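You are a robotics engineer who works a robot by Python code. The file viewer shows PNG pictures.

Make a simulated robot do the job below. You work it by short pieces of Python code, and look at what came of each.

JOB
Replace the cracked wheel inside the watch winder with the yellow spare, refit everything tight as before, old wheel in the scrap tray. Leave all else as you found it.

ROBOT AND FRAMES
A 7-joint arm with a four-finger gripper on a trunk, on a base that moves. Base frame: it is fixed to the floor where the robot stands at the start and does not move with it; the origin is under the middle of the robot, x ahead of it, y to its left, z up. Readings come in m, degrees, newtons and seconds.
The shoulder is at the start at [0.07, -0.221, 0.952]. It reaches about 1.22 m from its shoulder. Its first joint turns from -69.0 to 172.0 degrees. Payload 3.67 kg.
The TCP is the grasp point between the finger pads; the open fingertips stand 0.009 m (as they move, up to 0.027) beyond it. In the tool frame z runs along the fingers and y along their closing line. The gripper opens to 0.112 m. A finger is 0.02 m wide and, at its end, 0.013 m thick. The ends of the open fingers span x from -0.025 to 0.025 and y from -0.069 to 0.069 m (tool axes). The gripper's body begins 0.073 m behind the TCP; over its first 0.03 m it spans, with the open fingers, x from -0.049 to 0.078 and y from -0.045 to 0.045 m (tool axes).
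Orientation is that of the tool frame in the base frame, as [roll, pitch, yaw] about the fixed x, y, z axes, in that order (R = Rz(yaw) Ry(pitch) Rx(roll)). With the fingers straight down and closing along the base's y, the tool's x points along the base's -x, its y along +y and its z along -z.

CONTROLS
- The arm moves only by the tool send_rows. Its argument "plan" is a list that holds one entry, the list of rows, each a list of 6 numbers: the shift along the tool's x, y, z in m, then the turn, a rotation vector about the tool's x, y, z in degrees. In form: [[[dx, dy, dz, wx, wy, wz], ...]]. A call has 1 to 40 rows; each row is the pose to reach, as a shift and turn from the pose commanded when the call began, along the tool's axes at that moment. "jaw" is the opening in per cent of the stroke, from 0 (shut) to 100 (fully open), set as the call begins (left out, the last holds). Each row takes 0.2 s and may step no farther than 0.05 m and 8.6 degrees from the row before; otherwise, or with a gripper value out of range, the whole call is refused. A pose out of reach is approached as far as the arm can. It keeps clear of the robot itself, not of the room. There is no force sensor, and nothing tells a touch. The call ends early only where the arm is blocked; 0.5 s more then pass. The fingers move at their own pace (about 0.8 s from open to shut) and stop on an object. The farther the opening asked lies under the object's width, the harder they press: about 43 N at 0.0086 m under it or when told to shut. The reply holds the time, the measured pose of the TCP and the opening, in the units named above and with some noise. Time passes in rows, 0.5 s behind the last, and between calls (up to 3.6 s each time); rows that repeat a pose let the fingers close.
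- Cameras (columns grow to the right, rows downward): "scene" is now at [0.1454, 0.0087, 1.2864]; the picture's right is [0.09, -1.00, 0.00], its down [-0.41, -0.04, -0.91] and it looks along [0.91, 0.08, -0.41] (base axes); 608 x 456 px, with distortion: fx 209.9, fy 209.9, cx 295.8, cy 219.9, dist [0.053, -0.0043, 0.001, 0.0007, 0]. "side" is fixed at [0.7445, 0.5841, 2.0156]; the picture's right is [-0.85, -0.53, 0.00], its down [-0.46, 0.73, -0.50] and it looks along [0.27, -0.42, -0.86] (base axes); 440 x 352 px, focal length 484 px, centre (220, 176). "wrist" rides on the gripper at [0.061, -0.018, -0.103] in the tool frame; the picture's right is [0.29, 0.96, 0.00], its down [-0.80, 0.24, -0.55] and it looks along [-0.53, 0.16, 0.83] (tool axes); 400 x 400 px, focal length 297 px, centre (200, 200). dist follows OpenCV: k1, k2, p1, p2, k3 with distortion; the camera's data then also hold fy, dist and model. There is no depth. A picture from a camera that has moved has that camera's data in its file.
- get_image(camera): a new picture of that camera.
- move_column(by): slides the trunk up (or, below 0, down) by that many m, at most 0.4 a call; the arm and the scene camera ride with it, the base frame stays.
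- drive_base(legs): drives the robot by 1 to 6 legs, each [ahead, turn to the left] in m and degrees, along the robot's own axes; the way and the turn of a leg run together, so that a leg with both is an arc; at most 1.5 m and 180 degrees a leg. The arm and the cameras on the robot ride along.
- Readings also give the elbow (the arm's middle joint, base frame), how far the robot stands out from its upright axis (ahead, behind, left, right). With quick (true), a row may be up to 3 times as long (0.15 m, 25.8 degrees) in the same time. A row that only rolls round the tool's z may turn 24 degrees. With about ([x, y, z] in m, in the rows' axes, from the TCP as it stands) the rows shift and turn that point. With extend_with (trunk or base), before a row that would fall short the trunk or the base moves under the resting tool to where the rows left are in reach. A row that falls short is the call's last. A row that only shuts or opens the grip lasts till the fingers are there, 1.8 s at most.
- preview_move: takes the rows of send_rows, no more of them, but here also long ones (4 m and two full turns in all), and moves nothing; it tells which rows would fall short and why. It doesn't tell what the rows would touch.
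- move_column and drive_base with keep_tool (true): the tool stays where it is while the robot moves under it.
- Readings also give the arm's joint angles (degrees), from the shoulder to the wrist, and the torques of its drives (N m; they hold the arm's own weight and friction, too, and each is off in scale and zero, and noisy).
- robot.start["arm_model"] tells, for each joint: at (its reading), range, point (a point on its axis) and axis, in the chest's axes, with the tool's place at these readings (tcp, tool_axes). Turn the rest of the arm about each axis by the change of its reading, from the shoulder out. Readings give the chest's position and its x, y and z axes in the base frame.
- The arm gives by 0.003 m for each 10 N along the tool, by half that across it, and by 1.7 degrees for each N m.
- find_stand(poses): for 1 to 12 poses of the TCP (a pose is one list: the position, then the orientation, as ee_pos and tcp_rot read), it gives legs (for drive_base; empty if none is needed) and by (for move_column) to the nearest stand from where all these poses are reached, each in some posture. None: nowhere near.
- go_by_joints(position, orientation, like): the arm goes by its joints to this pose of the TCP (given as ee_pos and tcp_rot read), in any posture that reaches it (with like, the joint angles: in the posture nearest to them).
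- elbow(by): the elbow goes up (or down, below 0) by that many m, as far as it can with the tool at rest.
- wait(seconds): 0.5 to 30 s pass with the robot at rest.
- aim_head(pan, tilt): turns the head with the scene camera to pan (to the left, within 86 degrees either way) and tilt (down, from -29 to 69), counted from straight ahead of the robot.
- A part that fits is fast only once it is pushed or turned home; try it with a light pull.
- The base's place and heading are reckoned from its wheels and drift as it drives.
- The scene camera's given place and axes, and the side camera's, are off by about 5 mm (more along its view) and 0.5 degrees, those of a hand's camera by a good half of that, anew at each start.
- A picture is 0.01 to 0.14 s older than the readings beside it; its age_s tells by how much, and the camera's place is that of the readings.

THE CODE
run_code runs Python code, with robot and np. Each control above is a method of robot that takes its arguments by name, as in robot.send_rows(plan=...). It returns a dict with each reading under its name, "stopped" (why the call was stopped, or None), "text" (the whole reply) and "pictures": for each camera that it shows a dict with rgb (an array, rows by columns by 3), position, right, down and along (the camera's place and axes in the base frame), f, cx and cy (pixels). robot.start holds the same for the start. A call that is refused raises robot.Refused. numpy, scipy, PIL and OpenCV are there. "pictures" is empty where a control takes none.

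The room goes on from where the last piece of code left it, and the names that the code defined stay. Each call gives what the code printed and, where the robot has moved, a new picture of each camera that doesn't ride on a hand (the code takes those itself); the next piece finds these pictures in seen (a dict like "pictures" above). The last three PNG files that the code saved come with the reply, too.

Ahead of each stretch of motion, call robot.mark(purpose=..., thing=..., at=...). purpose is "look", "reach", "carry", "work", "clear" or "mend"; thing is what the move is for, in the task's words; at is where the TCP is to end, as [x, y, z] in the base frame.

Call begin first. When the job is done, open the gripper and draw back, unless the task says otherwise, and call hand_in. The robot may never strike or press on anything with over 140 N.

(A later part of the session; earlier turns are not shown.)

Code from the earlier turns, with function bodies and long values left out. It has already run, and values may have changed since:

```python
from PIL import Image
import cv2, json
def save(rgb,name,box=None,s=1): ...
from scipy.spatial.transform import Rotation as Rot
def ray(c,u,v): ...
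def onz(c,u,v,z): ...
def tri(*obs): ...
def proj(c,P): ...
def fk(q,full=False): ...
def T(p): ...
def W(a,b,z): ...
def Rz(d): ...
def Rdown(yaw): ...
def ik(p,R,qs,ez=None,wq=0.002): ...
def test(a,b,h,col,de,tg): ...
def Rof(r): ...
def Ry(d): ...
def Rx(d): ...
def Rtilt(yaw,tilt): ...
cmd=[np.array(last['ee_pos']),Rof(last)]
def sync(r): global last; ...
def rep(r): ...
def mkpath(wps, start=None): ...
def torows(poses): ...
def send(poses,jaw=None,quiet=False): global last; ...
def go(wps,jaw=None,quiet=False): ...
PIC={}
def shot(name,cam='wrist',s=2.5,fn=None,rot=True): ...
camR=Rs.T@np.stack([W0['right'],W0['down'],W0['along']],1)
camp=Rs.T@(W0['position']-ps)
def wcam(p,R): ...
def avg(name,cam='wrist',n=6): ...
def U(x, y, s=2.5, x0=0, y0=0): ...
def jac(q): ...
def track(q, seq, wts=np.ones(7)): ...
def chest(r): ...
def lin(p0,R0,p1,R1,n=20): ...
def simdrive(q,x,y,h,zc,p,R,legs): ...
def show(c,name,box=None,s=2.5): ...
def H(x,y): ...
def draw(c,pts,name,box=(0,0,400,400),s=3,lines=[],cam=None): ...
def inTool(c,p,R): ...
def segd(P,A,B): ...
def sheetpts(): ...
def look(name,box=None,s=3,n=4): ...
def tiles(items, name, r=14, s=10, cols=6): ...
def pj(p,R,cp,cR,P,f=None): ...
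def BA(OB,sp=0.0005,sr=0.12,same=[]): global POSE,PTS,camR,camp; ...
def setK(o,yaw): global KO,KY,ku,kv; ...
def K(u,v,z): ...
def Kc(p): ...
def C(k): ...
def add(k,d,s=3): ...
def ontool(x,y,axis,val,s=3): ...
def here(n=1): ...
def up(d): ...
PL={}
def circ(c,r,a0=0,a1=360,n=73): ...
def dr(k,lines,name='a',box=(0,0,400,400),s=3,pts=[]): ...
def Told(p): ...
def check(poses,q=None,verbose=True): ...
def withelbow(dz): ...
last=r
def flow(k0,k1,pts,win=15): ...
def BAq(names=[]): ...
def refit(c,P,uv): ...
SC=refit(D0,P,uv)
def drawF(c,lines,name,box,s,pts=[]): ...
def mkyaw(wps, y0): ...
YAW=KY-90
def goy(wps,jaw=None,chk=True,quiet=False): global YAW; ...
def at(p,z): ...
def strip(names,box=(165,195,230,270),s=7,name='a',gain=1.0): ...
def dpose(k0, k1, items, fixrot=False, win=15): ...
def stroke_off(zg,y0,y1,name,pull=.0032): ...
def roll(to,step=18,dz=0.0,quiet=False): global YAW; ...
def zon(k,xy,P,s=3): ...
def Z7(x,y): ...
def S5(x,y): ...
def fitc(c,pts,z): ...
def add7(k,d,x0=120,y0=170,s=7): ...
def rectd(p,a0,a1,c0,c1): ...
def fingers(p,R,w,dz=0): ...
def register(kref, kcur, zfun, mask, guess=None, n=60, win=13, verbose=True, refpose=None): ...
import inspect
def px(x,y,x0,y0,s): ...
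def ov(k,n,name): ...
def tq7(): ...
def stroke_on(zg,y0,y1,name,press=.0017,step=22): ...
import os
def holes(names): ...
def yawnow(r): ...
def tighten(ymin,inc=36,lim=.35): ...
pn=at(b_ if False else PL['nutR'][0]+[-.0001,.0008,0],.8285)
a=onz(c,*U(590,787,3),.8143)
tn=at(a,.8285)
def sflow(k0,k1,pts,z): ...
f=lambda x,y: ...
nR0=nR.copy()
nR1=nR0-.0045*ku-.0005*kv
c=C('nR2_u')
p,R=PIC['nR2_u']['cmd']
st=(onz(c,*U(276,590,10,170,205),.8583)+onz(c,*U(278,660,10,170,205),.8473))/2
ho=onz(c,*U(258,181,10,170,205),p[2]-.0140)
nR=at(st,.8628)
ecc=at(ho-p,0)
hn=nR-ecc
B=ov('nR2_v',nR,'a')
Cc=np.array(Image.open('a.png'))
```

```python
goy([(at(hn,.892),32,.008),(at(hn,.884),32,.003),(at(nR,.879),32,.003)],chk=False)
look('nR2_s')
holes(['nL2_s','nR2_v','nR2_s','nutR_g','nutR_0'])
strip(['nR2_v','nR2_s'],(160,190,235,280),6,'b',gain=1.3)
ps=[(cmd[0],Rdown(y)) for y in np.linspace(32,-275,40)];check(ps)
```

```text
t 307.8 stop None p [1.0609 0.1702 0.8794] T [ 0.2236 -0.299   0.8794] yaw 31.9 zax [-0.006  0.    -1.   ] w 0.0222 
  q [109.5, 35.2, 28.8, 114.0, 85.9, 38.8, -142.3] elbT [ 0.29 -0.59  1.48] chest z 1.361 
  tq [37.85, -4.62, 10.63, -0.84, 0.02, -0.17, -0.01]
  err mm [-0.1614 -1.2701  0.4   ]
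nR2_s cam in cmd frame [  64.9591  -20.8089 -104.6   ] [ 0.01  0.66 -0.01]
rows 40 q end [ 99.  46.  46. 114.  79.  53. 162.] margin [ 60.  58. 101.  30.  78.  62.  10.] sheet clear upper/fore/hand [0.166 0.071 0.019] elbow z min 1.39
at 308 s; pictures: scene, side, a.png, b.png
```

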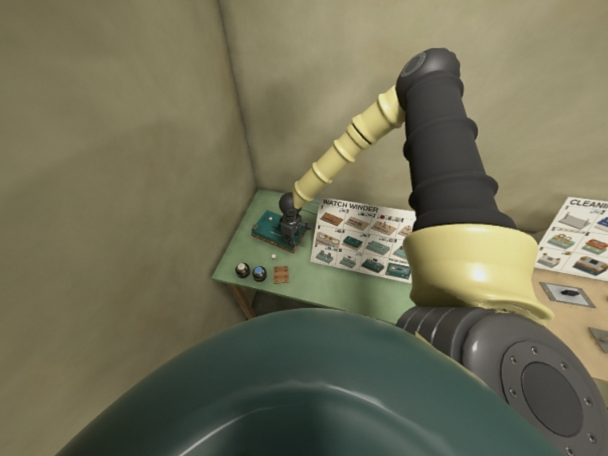

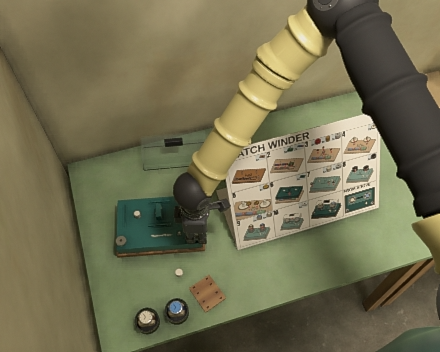

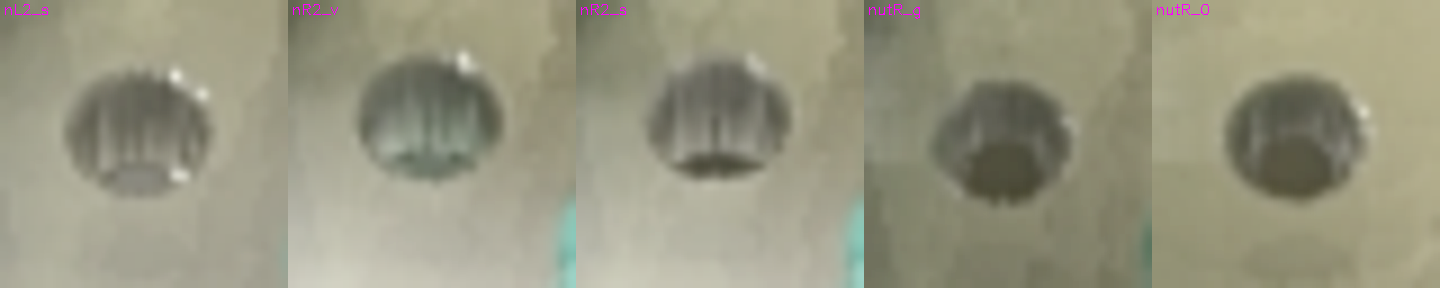

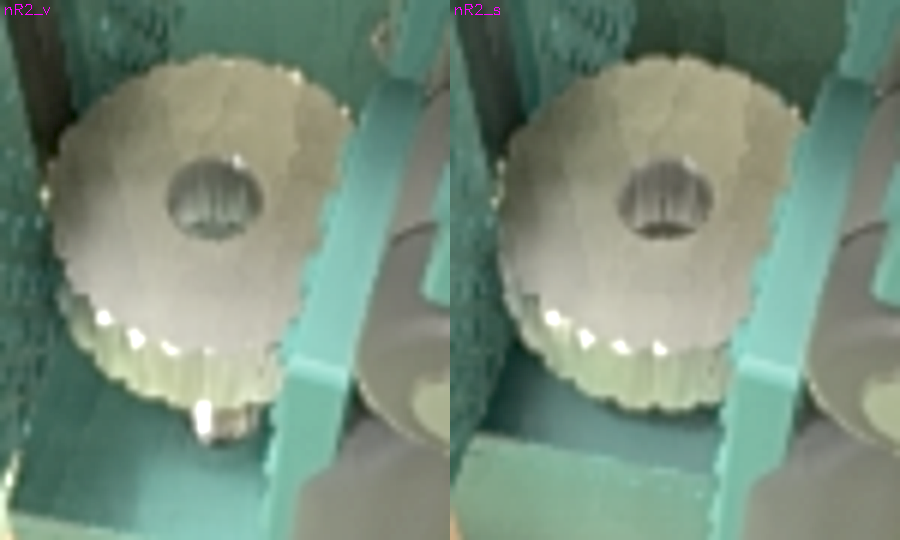

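```python
robot.mark(purpose='work',thing='right thumb nut',at=list(map(float,at(nR,.877))))
r=roll(-275,22,dz=-.001);look('nR2_1')
if not r['stopped'] and r['elbow'][2]>1.36:
    stroke_on(.880,32,-275,'nR2_2')
holes(['nR2_s','nR2_1','nR2_2','nutR_g','nutR_0'])
```

```text
t 311.2 stop None p [1.0609 0.1706 0.8789] T [ 0.2234 -0.2987  0.8789] yaw 85.3 zax [ 0.002 -0.    -1.   ] w 0.0213 
  q [98.2, 46.5, 46.7, 114.2, 78.6, 53.9, 162.1] elbT [ 0.3  -0.67  1.39] chest z 1.3602 
  tq [34.11, -1.83, 13.72, 2.97, 0.52, -0.17, -0.16]
  err mm [-0.1614 -0.8701  0.9   ]
nR2_1 cam in cmd frame [  63.6611  -16.6504 -104.1   ] [ 0.07  0.53 -0.15]
nR2_2g cam in cmd frame [  64.5988  -19.8549 -102.4   ] [ 0.21  0.37 -0.23]
t 319.6 stop None p [1.06   0.1707 0.8777] T [ 0.2226 -0.2992  0.8777] yaw 84.9 zax [ 0.003 -0.002 -1.   ] w 0.022 
  q [98.1, 46.7, 46.9, 114.3, 78.4, 54.0, 162.4] elbT [ 0.3  -0.68  1.39] chest z 1.3592 
  tq [34.83, -2.62, 15.76, 3.95, 0.61, -0.88, 0.04]
  err mm [-1.0614 -0.7701 -0.6   ]
nR2_2 cam in cmd frame [  63.7907  -17.4648 -102.4   ] [0.17 0.65 0.14]
sink by reading 0.8 mm
at 320 s; pictures: scene, side, a.png
```

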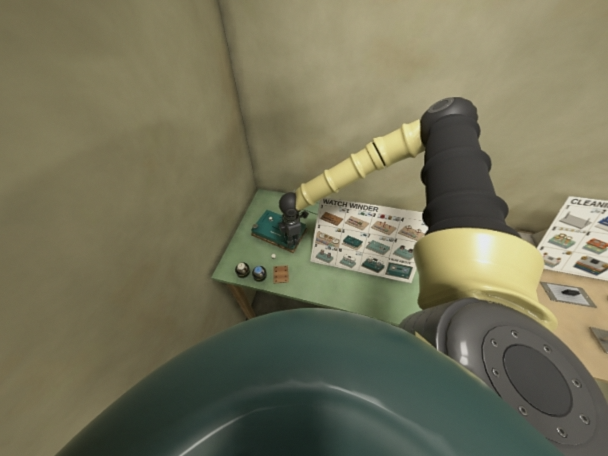

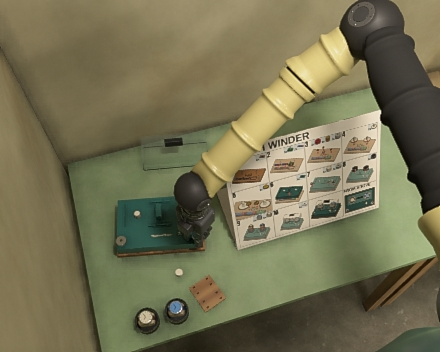

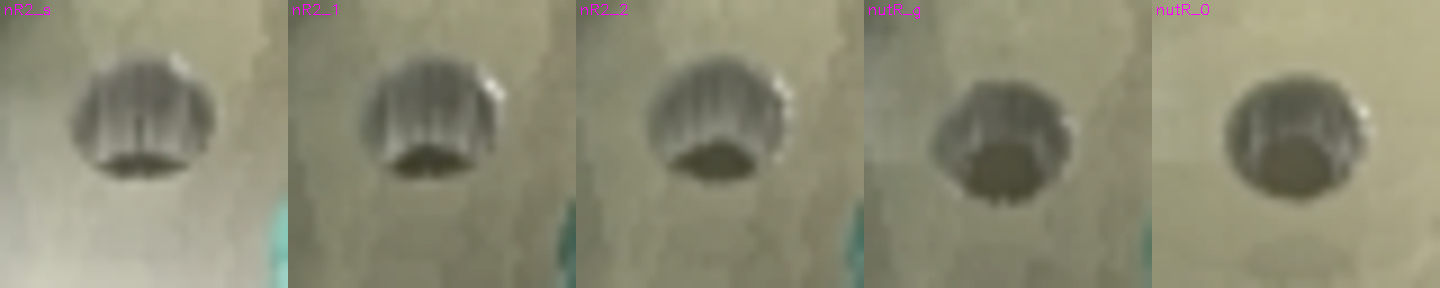

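```python
stroke_on(.8792,32,-275,'nR2_3',press=.0014)
if not last['stopped'] and abs(last['joint torques'][6])<.25:
    stroke_on(.8784,32,-275,'nR2_4',press=.0012)
holes(['nR2_2','nR2_3','nR2_4','nutR_g','nutR_0'])
```

```text
nR2_3g cam in cmd frame [  64.514   -19.9079 -103.2   ] [ 0.02  0.39 -0.11]
t 328.0 stop None p [1.0597 0.1712 0.8772] T [ 0.2221 -0.299   0.8772] yaw 84.7 zax [ 0.002  0.002 -1.   ] w 0.022 
  q [97.4, 47.0, 47.7, 114.1, 78.2, 54.4, 162.3] elbT [ 0.3  -0.68  1.39] chest z 1.3612 
  tq [36.15, -2.87, 14.23, 4.09, 0.5, -0.65, -0.03]
  err mm [-1.3614 -0.2701 -0.6   ]
nR2_3 cam in cmd frame [  64.1642  -15.4898 -102.9   ] [0.21 0.42 0.21]
sink by reading 0.9 mm
nR2_4g cam in cmd frame [  64.5141  -18.9645 -104.1   ] [ 0.1   0.22 -0.24]
t 336.1 stop None p [1.0609 0.1704 0.8768] T [ 0.2235 -0.2988  0.8768] yaw 84.7 zax [-0.002  0.002 -1.   ] w 0.0229 
  q [97.4, 46.9, 47.5, 114.0, 78.4, 54.2, 162.2] elbT [ 0.3  -0.68  1.39] chest z 1.3612 
  tq [35.93, -0.74, 14.12, 3.26, 0.46, 0.18, -0.11]
  err mm [-0.1614 -1.0701 -0.4   ]
nR2_4 cam in cmd frame [  63.9002  -15.0652 -103.1   ] [-0.03  0.44  0.34]
sink by reading 1.4 mm
at 336 s; pictures: scene, side, a.png
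```

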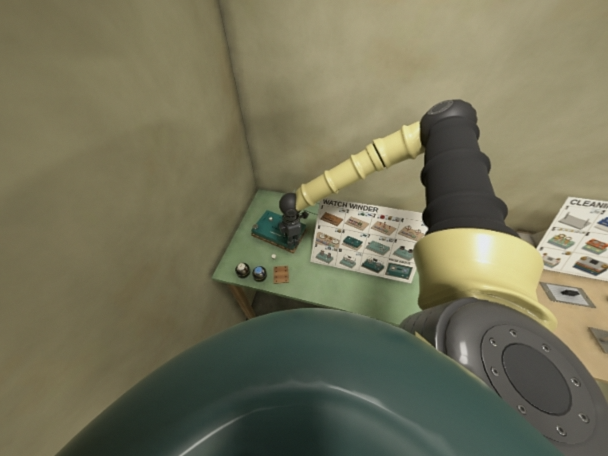

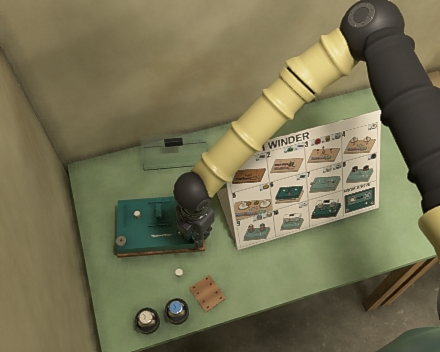

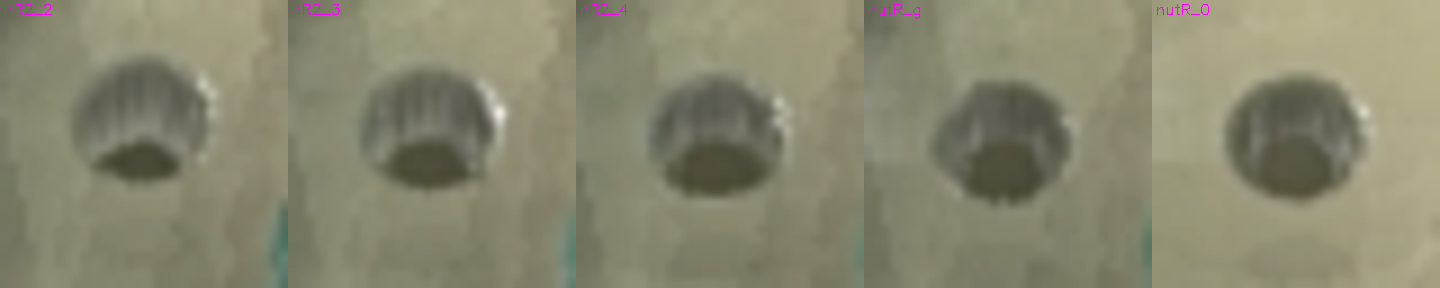

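```python
r=send(here(1),jaw=31,quiet=True)
r=roll(32,23.5,dz=.8772-cmd[0][2],quiet=True)
r=send(here(1),jaw=12,quiet=True);look('nR2_5g');w0=r['gripper_width']
r=roll(-128,20,quiet=True);names=[]
def rec(r):
    t7=r['joint torques'][6];n='nR2_t%d'%len(names);c=avg(n,n=4);c['cmd']=(cmd[0].copy(),cmd[1].copy());names.append(n)
    lag=np.degrees(Rot.from_matrix(c['tcp'][1]@cmd[1].T).as_rotvec()[2])
    print('yaw %.0f lag %.2f/%.2f tq7 %.2f w %.4f'%(YAW,yawnow(r),lag,t7,r['gripper_width']),r['stopped']);return t7,lag
t7,lag=rec(r)
while YAW>-250 and not r['stopped'] and t7<.28 and lag<.7 and abs(r['gripper_width']-w0)<.0006:
    r=roll(YAW-24,12,quiet=True);t7,lag=rec(r)
holes(names+['nutR_g'])
strip(names[-4:],(160,190,235,280),6,'b',gain=1.3)
```

```text
nR2_5g cam in cmd frame [  65.9132  -19.5052 -104.    ] [ 0.24  0.36 -0.3 ]
yaw -128 lag -0.10/-0.12 tq7 -0.09 w 0.0227 None
yaw -152 lag -0.10/-0.09 tq7 0.00 w 0.0227 None
yaw -176 lag 0.10/0.03 tq7 0.00 w 0.0227 None
yaw -200 lag 0.40/0.35 tq7 0.31 w 0.0227 None
at 345 s; pictures: scene, side, a.png, b.png
```

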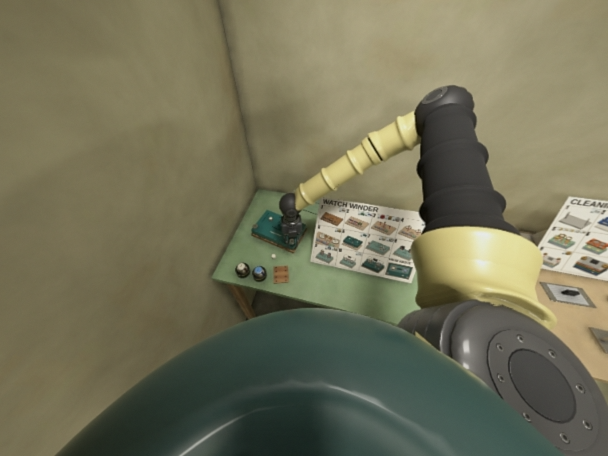

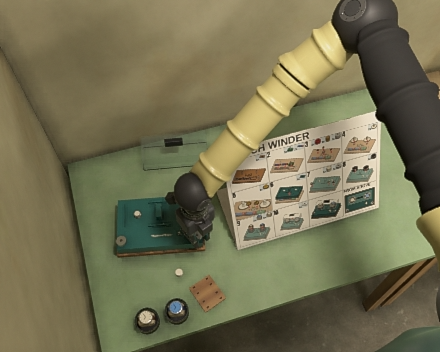

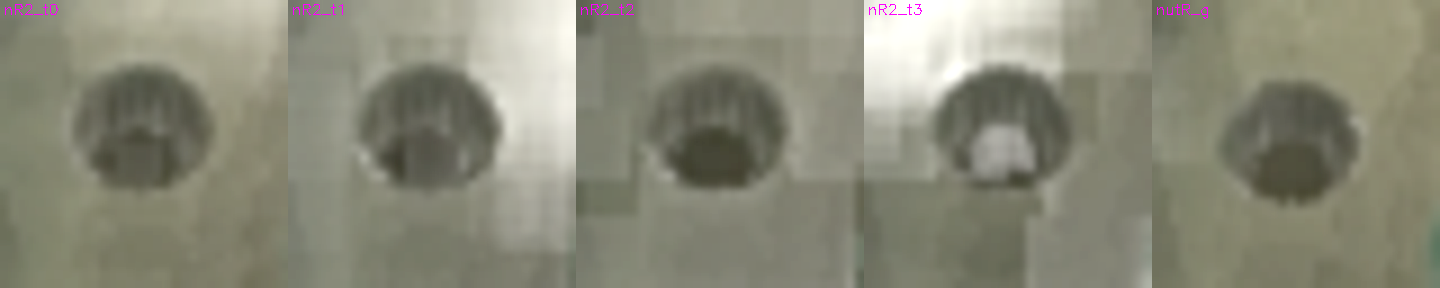

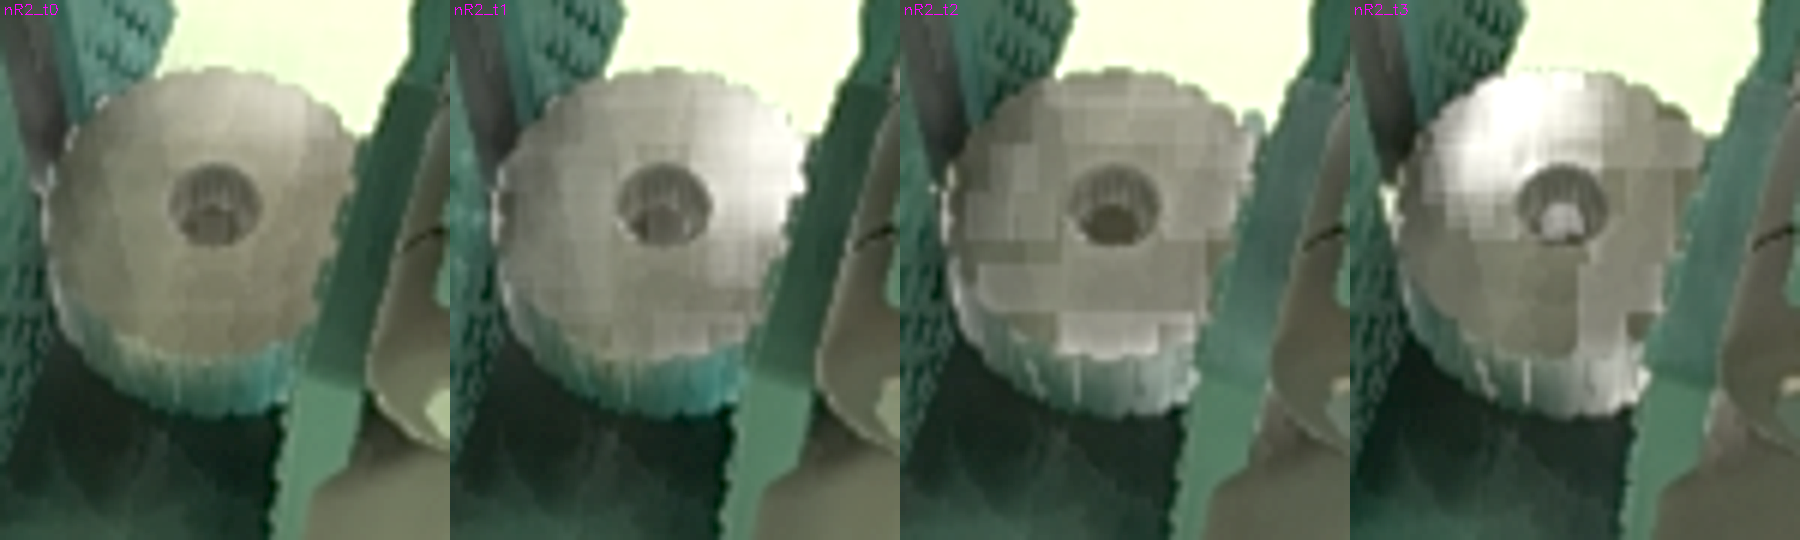

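```python
for i in range(4):
    r=roll(YAW-7,7,quiet=True);t7,lag=rec(r)
    if r['stopped'] or t7>.75 or abs(r['gripper_width']-w0)>.0006: break
strip(names[3:],(160,190,235,280),5,'b',gain=1.3)
```

```text
yaw -207 lag 0.80/0.80 tq7 0.33 w 0.0227 None
yaw -214 lag 1.10/1.03 tq7 0.61 w 0.0227 None
yaw -221 lag 1.50/1.64 tq7 0.78 w 0.0227 None
at 346 s; pictures: scene, side, b.png
```

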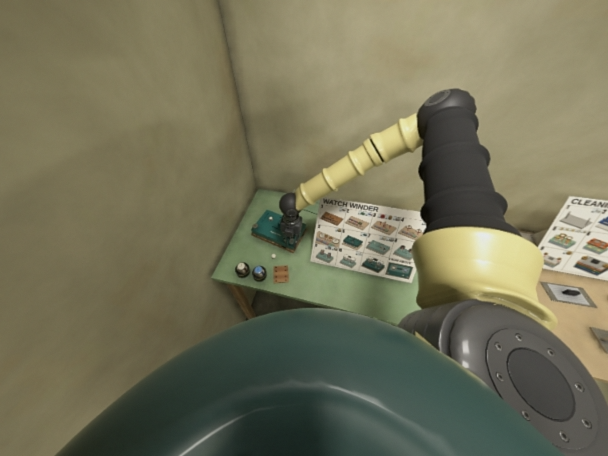

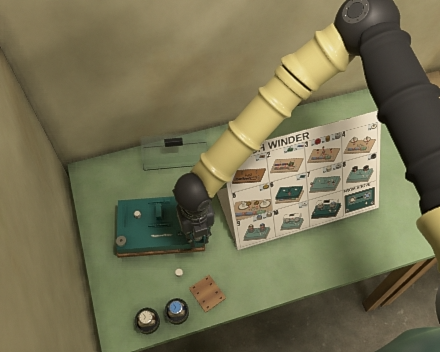

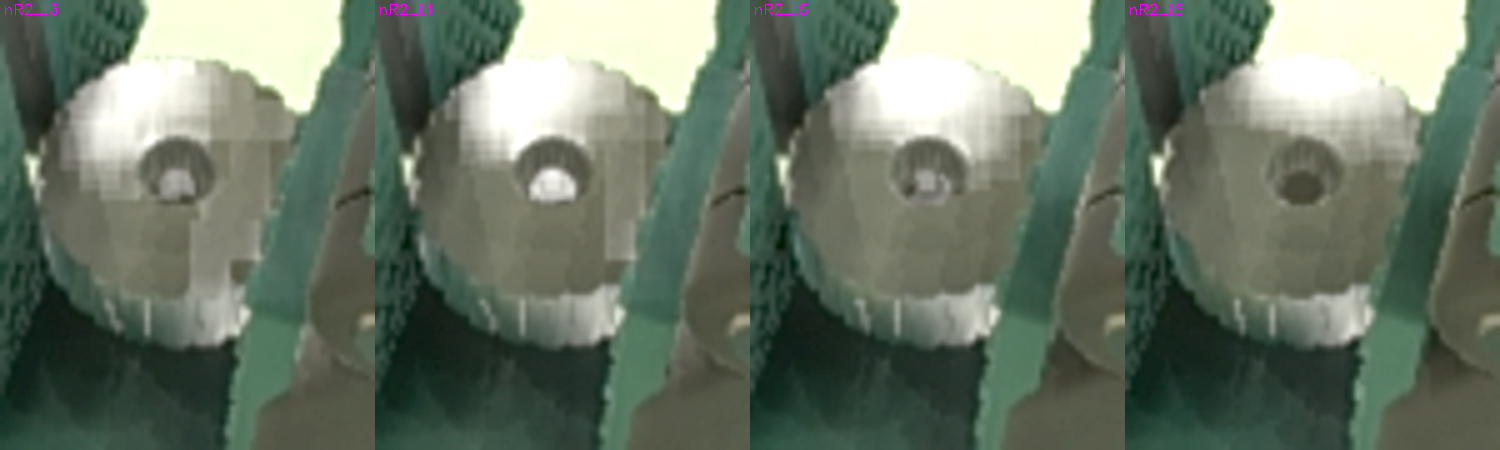

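```python
for k in ['nutR_0','nutR_g','nutR_1','nutR_2','nutR_3','nutR_4','nutL_0','nutL_g','nutL_1','nutL_s0']:
    c=PIC[k];R=c['cmd'][1];yaw=np.degrees(np.arctan2(-R[1,0],-R[0,0]))
    print(k,'yaw %.0f lag %.2f w %.4f'%(yaw,np.degrees(Rot.from_matrix(c['tcp'][1]@R.T).as_rotvec()[2]),c['w']))
a=avg('s10','side');b=PIC['s9']
save(np.hstack([b['rgb'][170:290,95:225],a['rgb'][170:290,95:225]]),'a.png',None,6)
strip(['nR2_t2','nR2_t6'],(0,0,400,400),2,'b')
```

```text
nutR_0 yaw 95 lag 0.19 w 0.0366
nutR_g yaw 95 lag 0.11 w 0.0222
nutR_1 yaw 140 lag 0.31 w 0.0222
nutR_2 yaw 20 lag 0.15 w 0.0222
nutR_3 yaw 20 lag 0.07 w 0.0222
nutR_4 yaw 95 lag -0.33 w 0.0360
nutL_0 yaw 72 lag 0.03 w 0.0360
nutL_g yaw 72 lag 0.30 w 0.0224
nutL_1 yaw 160 lag 0.02 w 0.0224
nutL_s0 yaw 43 lag 0.05 w 0.0232
at 346 s; pictures: a.png, b.png
```

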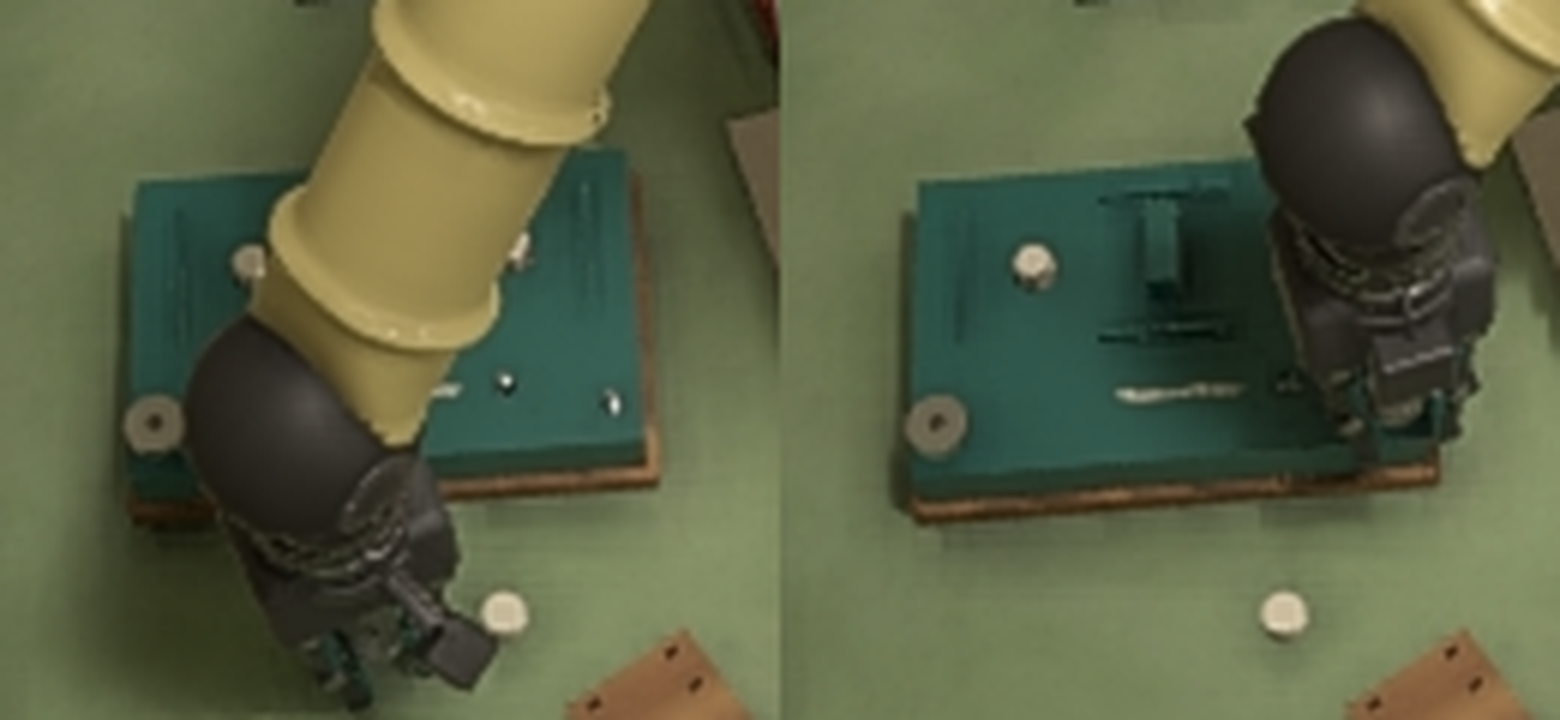

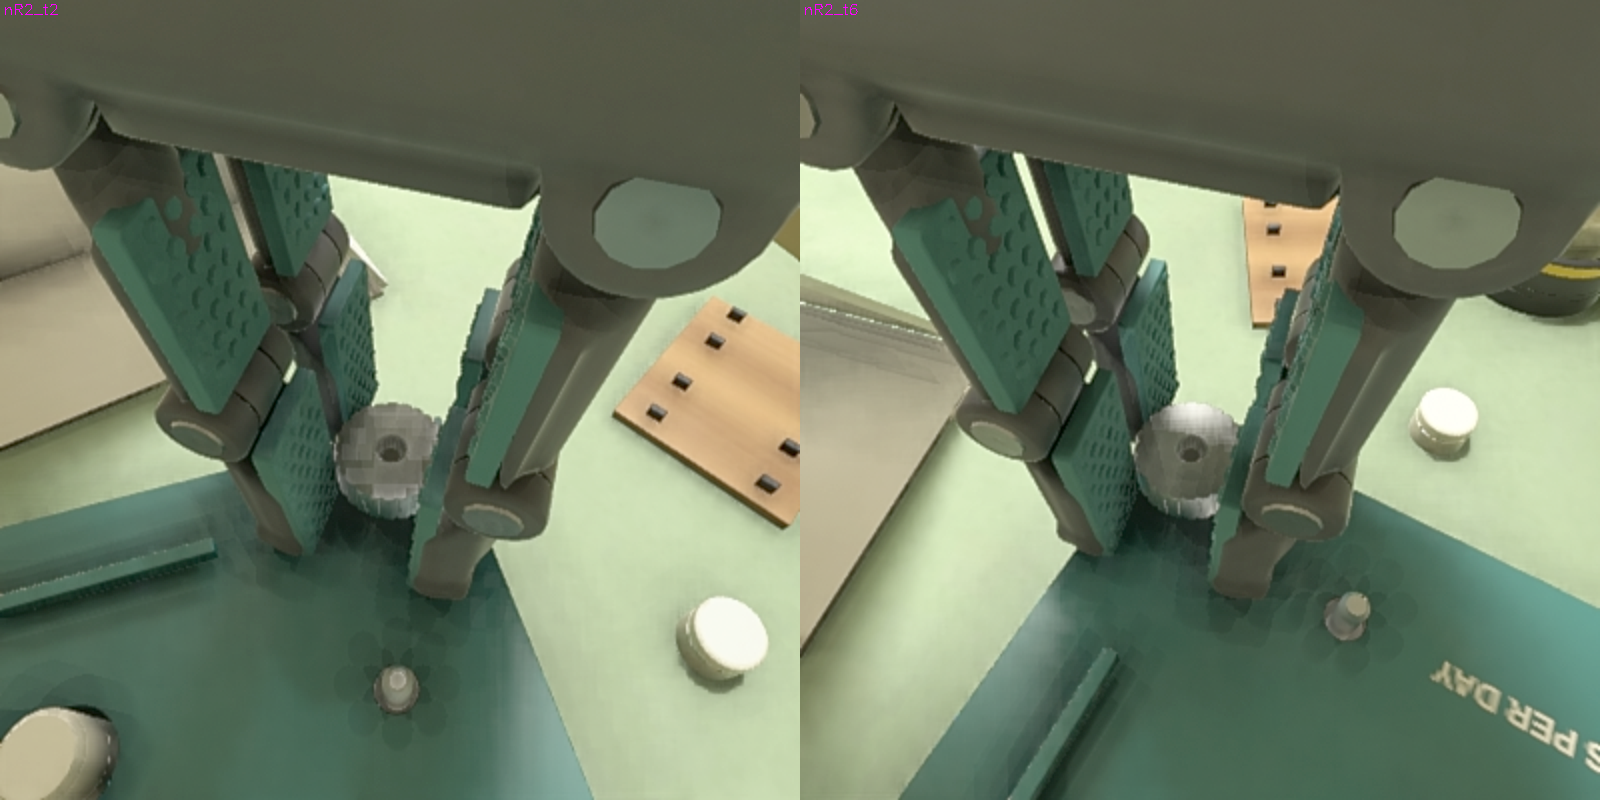

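```python
r=roll(YAW-6,6,quiet=True);t7,lag=rec(r)
robot.mark(purpose='clear',thing='right thumb nut',at=list(map(float,at(nR,.91))))
send(here(1),jaw=31,quiet=True);look('nR2_r')
pk=PL['knob'][0];print(Kc(pk),YAW)
# knob and its shaft from the pictures just taken
for k,xy,xs in [('nR2_t2',(726,634),(397,678)),('nR2_t6',(1448-800,413),(1357-800,603))]:
    c=PIC[k];lag=np.degrees(Rot.from_matrix(c['tcp'][1]@c['cmd'][1].T).as_rotvec()[2])
    cam=wcam(c['cmd'][0],Rot.from_euler('z',lag,degrees=True).as_matrix()@c['cmd'][1])
    print(k,'knob',Kc(onz(cam,*U(*xy,2),.8135)),'shaft',Kc(onz(cam,*U(*xs,2),.859)))
strip(names[-2:]+['nR2_r'],(160,190,235,280),5,'b',gain=1.3)
strip(['knob_g','knob_u','knob_r'],(130,170,270,330),4,'a',gain=1.1)
```

```text
yaw -227 lag 1.40/1.42 tq7 0.82 w 0.0227 None
nR2_r cam in cmd frame [  60.8266  -14.979  -102.8   ] [ 0.17  0.58 -0.12]
[-0.1568 -0.0439  0.8275] -227
nR2_t2 knob [-0.1561 -0.0443  0.8135] shaft [-0.0663 -0.0541  0.859 ]
nR2_t6 knob [-0.157  -0.0444  0.8135] shaft [-0.0664 -0.0538  0.859 ]
at 348 s; pictures: scene, side, nR2_r.png, b.png, a.png
```

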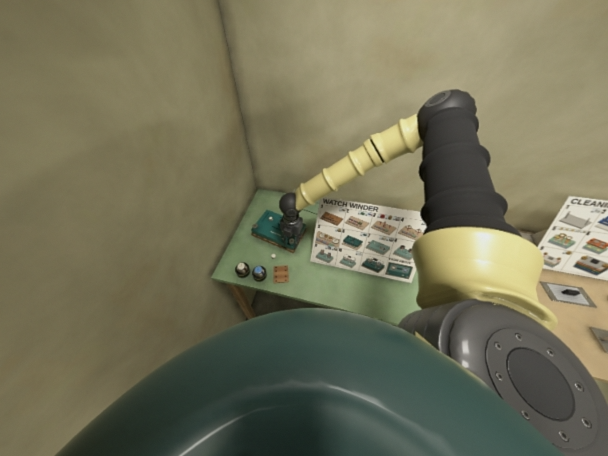

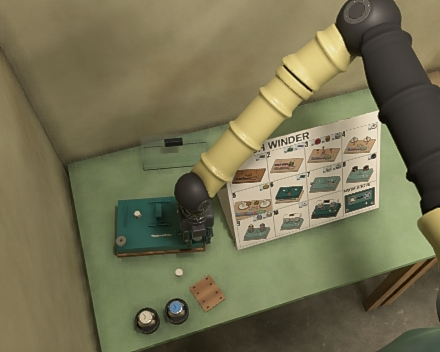

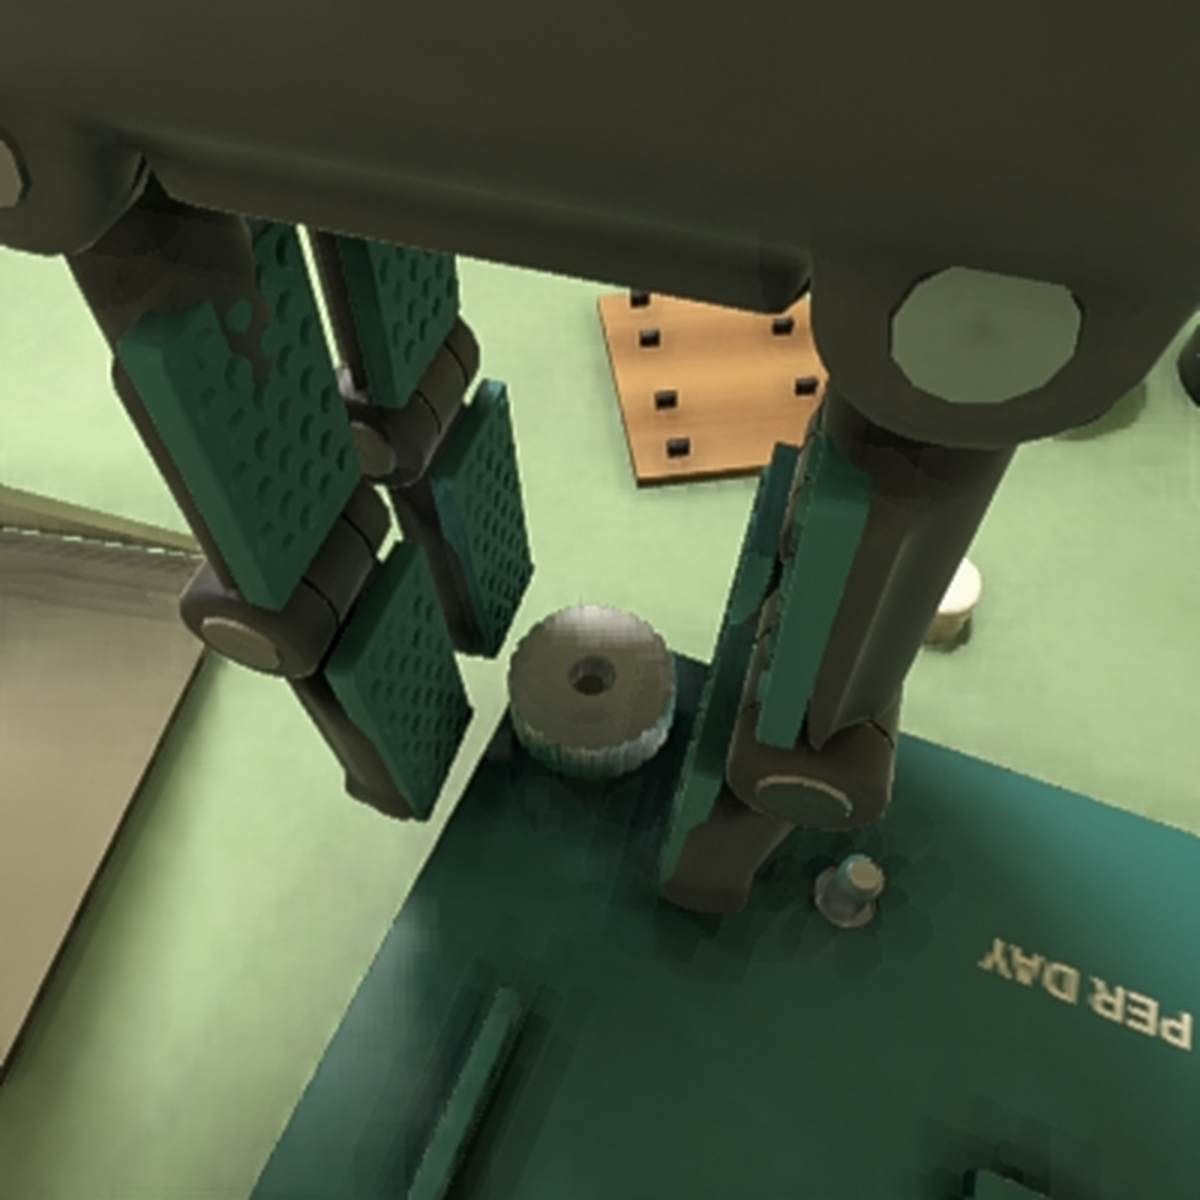

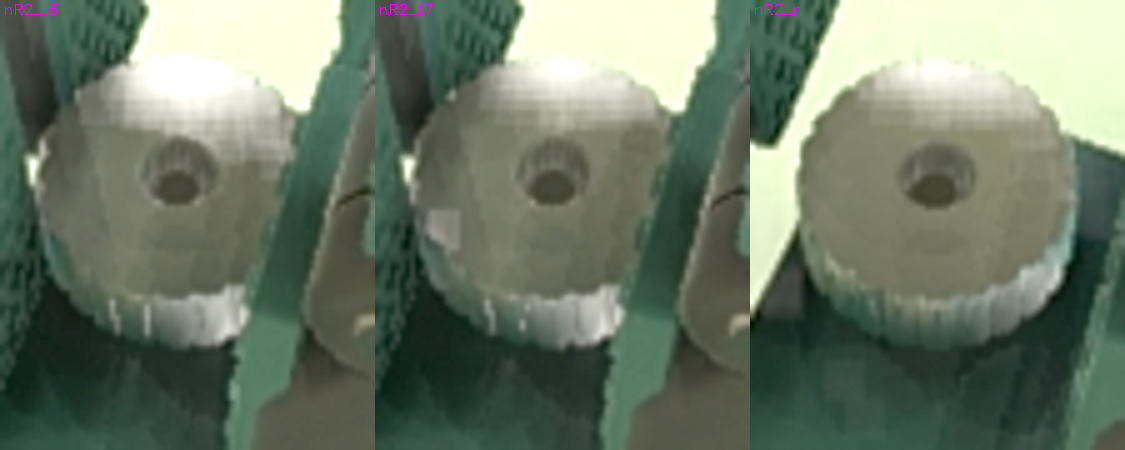

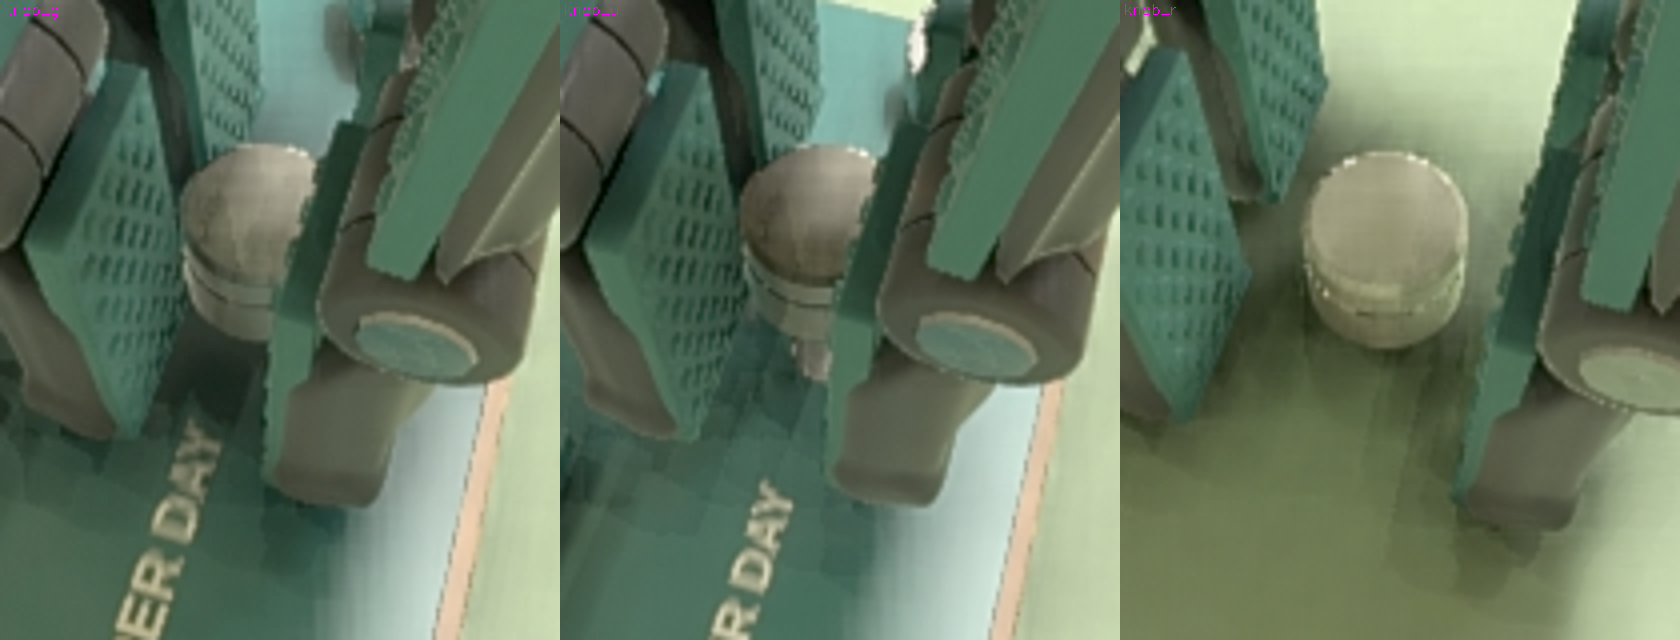

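```python
c=C('nR2_r');print('shaft',Kc(onz(c,*U(866,872,3),.859)),'nut',Kc(onz(c,*U(592,675,3),.8628)),Kc(nR))
a=avg('s11','side');b=PIC['s10']
save(np.hstack([b['rgb'][170:290,95:225],a['rgb'][170:290,95:225]]),'a.png',None,6)
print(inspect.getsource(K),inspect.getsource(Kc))
print({k:Kc(v).round(4).tolist() for k,v in PTS.items()})
```

```text
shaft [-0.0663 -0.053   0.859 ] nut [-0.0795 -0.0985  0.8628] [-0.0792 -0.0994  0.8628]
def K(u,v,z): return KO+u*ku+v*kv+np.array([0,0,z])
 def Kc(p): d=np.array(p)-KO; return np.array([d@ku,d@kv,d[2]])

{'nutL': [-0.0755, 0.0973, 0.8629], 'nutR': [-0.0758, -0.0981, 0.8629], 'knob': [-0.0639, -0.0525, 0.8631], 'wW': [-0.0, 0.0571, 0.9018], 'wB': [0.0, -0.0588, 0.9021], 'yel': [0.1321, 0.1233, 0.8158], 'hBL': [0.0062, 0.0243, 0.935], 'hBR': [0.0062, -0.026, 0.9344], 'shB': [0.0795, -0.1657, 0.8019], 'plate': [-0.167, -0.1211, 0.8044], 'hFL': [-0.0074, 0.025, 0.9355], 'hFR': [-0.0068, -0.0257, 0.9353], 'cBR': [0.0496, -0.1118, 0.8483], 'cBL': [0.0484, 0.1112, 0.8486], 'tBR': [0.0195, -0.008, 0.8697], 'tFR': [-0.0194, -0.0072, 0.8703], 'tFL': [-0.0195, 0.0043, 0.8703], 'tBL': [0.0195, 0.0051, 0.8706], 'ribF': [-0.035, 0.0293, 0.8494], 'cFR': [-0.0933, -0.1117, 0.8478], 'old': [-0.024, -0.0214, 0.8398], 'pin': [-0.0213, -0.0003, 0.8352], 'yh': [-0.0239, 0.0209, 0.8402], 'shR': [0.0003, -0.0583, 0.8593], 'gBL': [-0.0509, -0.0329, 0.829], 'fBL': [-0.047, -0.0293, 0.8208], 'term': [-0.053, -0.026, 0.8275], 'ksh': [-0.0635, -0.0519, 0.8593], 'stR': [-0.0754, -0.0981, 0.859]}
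at 348 s; pictures: a.png
```

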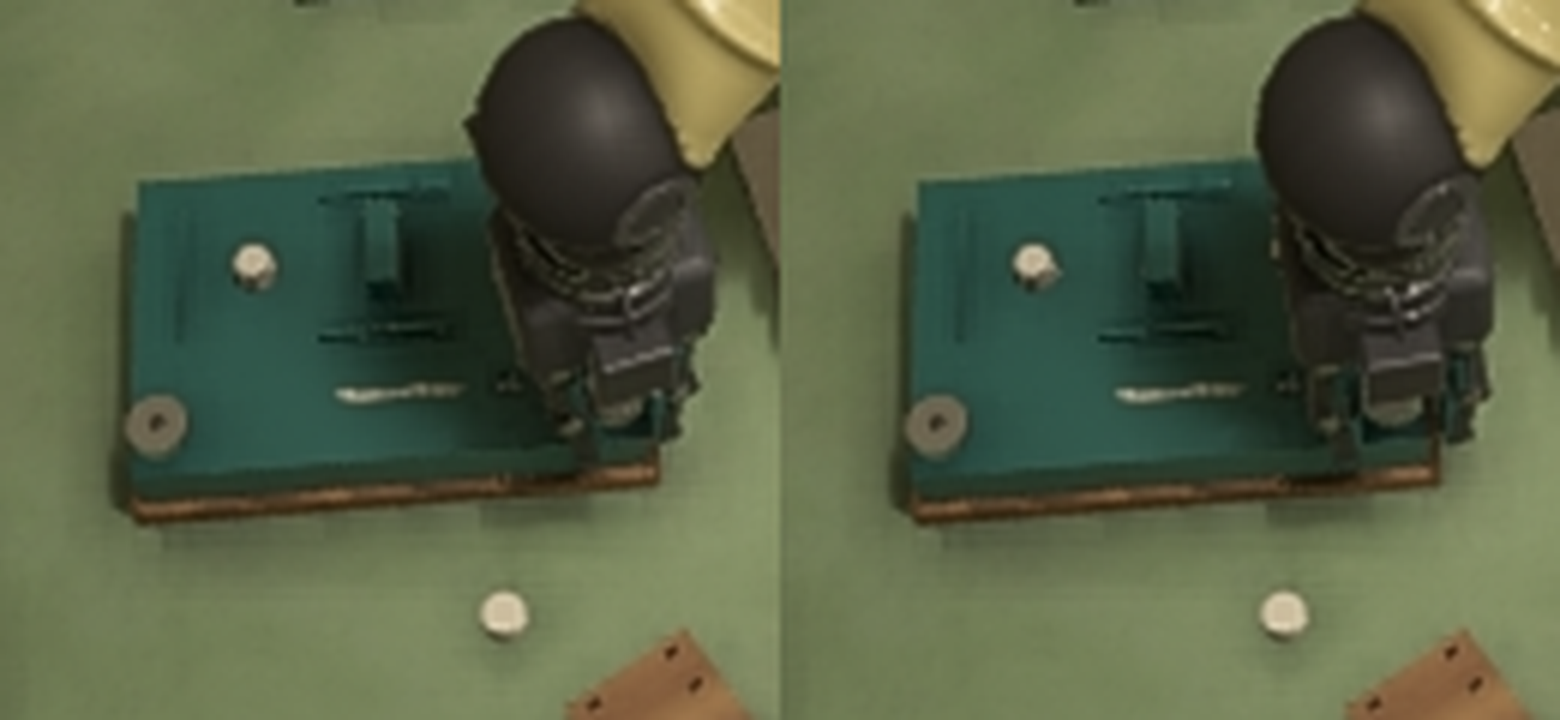

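```python
from scipy.ndimage import map_coordinates
def unwrap(k,cxy):
    c=PIC[k];p,R=c['cmd'];cam=wcam(p,R);ctr=onz(cam,*U(*cxy,3),p[2]-.0145);ct=R.T@(ctr-p)
    th=np.radians(np.arange(-90,270,.25));rows=[]
    for r_,dz in [(r_,0) for r_ in np.linspace(.0105,.0145,24)]+[(.013,d) for d in np.linspace(0,.012,30)]:
        P=p+(ct+np.c_[r_*np.cos(th),r_*np.sin(th),np.full(len(th),dz)])@R.T
        q=pj(p,R,camp,camR,P);im=c['rgb'][::-1,::-1].astype(float)
        rows.append(np.stack([map_coordinates(im[...,j],[q[:,1],q[:,0]],order=3) for j in range(3)],1))
    im=np.clip(255*(np.clip(np.array(rows),0,255)/255*1.2)**.7,0,255).astype(np.uint8);im=cv2.resize(im,None,fx=1,fy=2);cv2.putText(im,k,(600,14),0,.5,(255,0,255),1);return im
Image.fromarray(np.vstack([unwrap(k,(588,673)) for k in names[1:]]+[unwrap('nR2_r',(592,675))])).save('a.png')
```

```text
at 348 s; pictures: a.png
```

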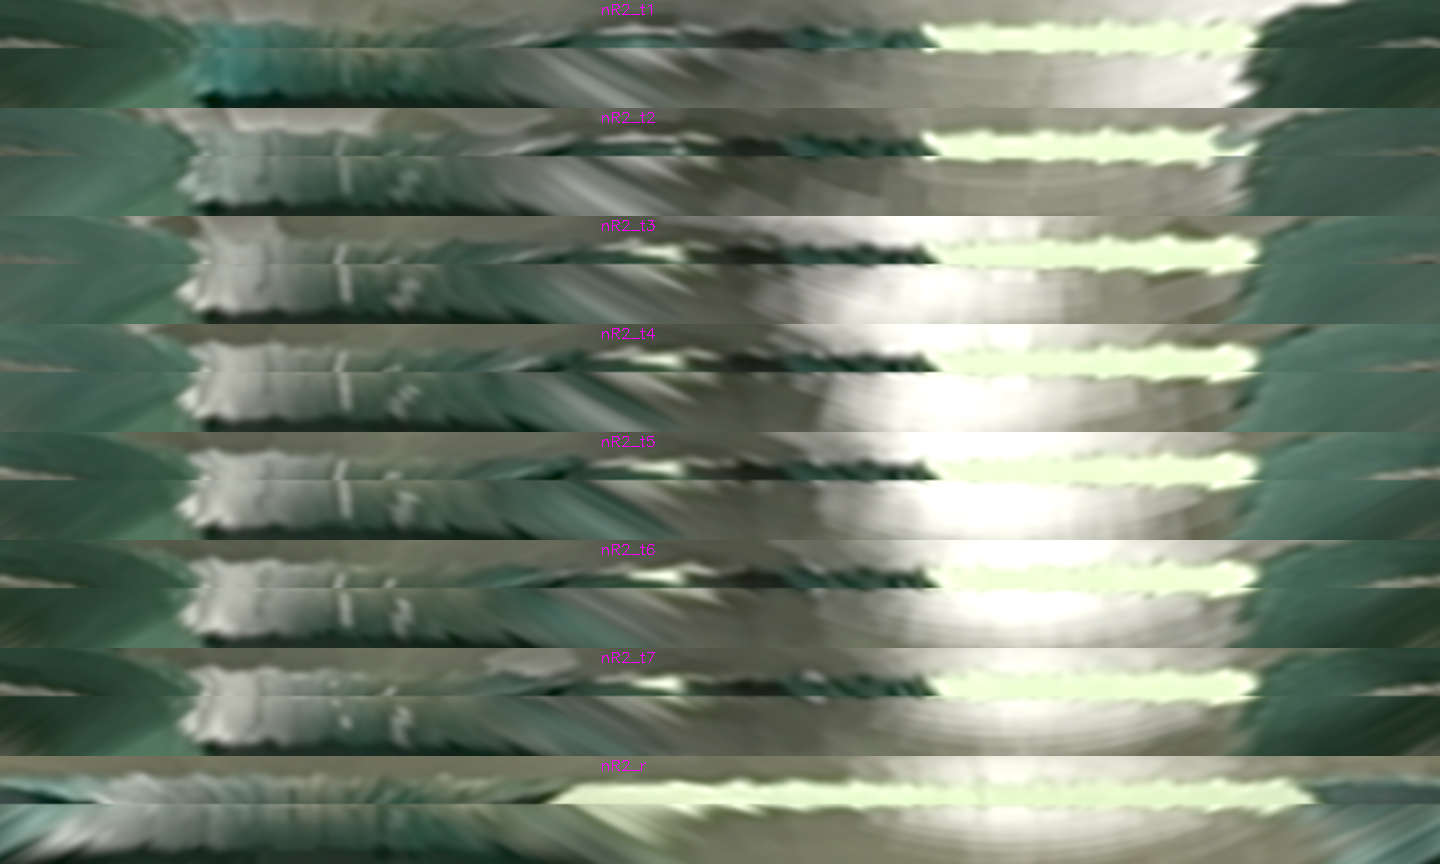

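```python
KY2=KY-1.1
pk=K(-.1566,-.0442,.8275)
robot.mark(purpose='reach',thing='knob',at=list(map(float,pk)))
goy([(at(nR,.905),-207,.02,.012),(at(pk,.90),-155,.03,.025),(pk,KY-90,.02)],jaw=28)
look('kn2_0')
strip(['knob_r','kn2_0'],(130,170,270,330),4,'kn2_0',gain=1.1)
```

```text
rows 14 q end [ 97.  31.  41. 111.  78.  46.  41.] margin [ 66.  54. 103.  28.  82.  63.  61.] sheet clear upper/fore/hand [0.149 0.074 0.035] elbow z min 1.39
t 350.8 stop None p [1.0541 0.265  0.8282] T [ 0.1577 -0.2306  0.8282] yaw -141.3 zax [ 0.001  0.001 -1.   ] w 0.0316 
  q [96.0, 31.5, 41.6, 110.6, 76.6, 46.2, 41.6] elbT [ 0.3  -0.54  1.39] chest z 1.368 
  tq [39.63, -0.26, 12.91, 1.94, 0.25, -0.4, 0.02]
  err mm [-1.8345 -1.4034  0.7   ]
kn2_0 cam in cmd frame [  57.9525  -18.4833 -103.7   ] [ 0.04  0.54 -0.03]
at 351 s; pictures: scene, side, kn2_0.png
```

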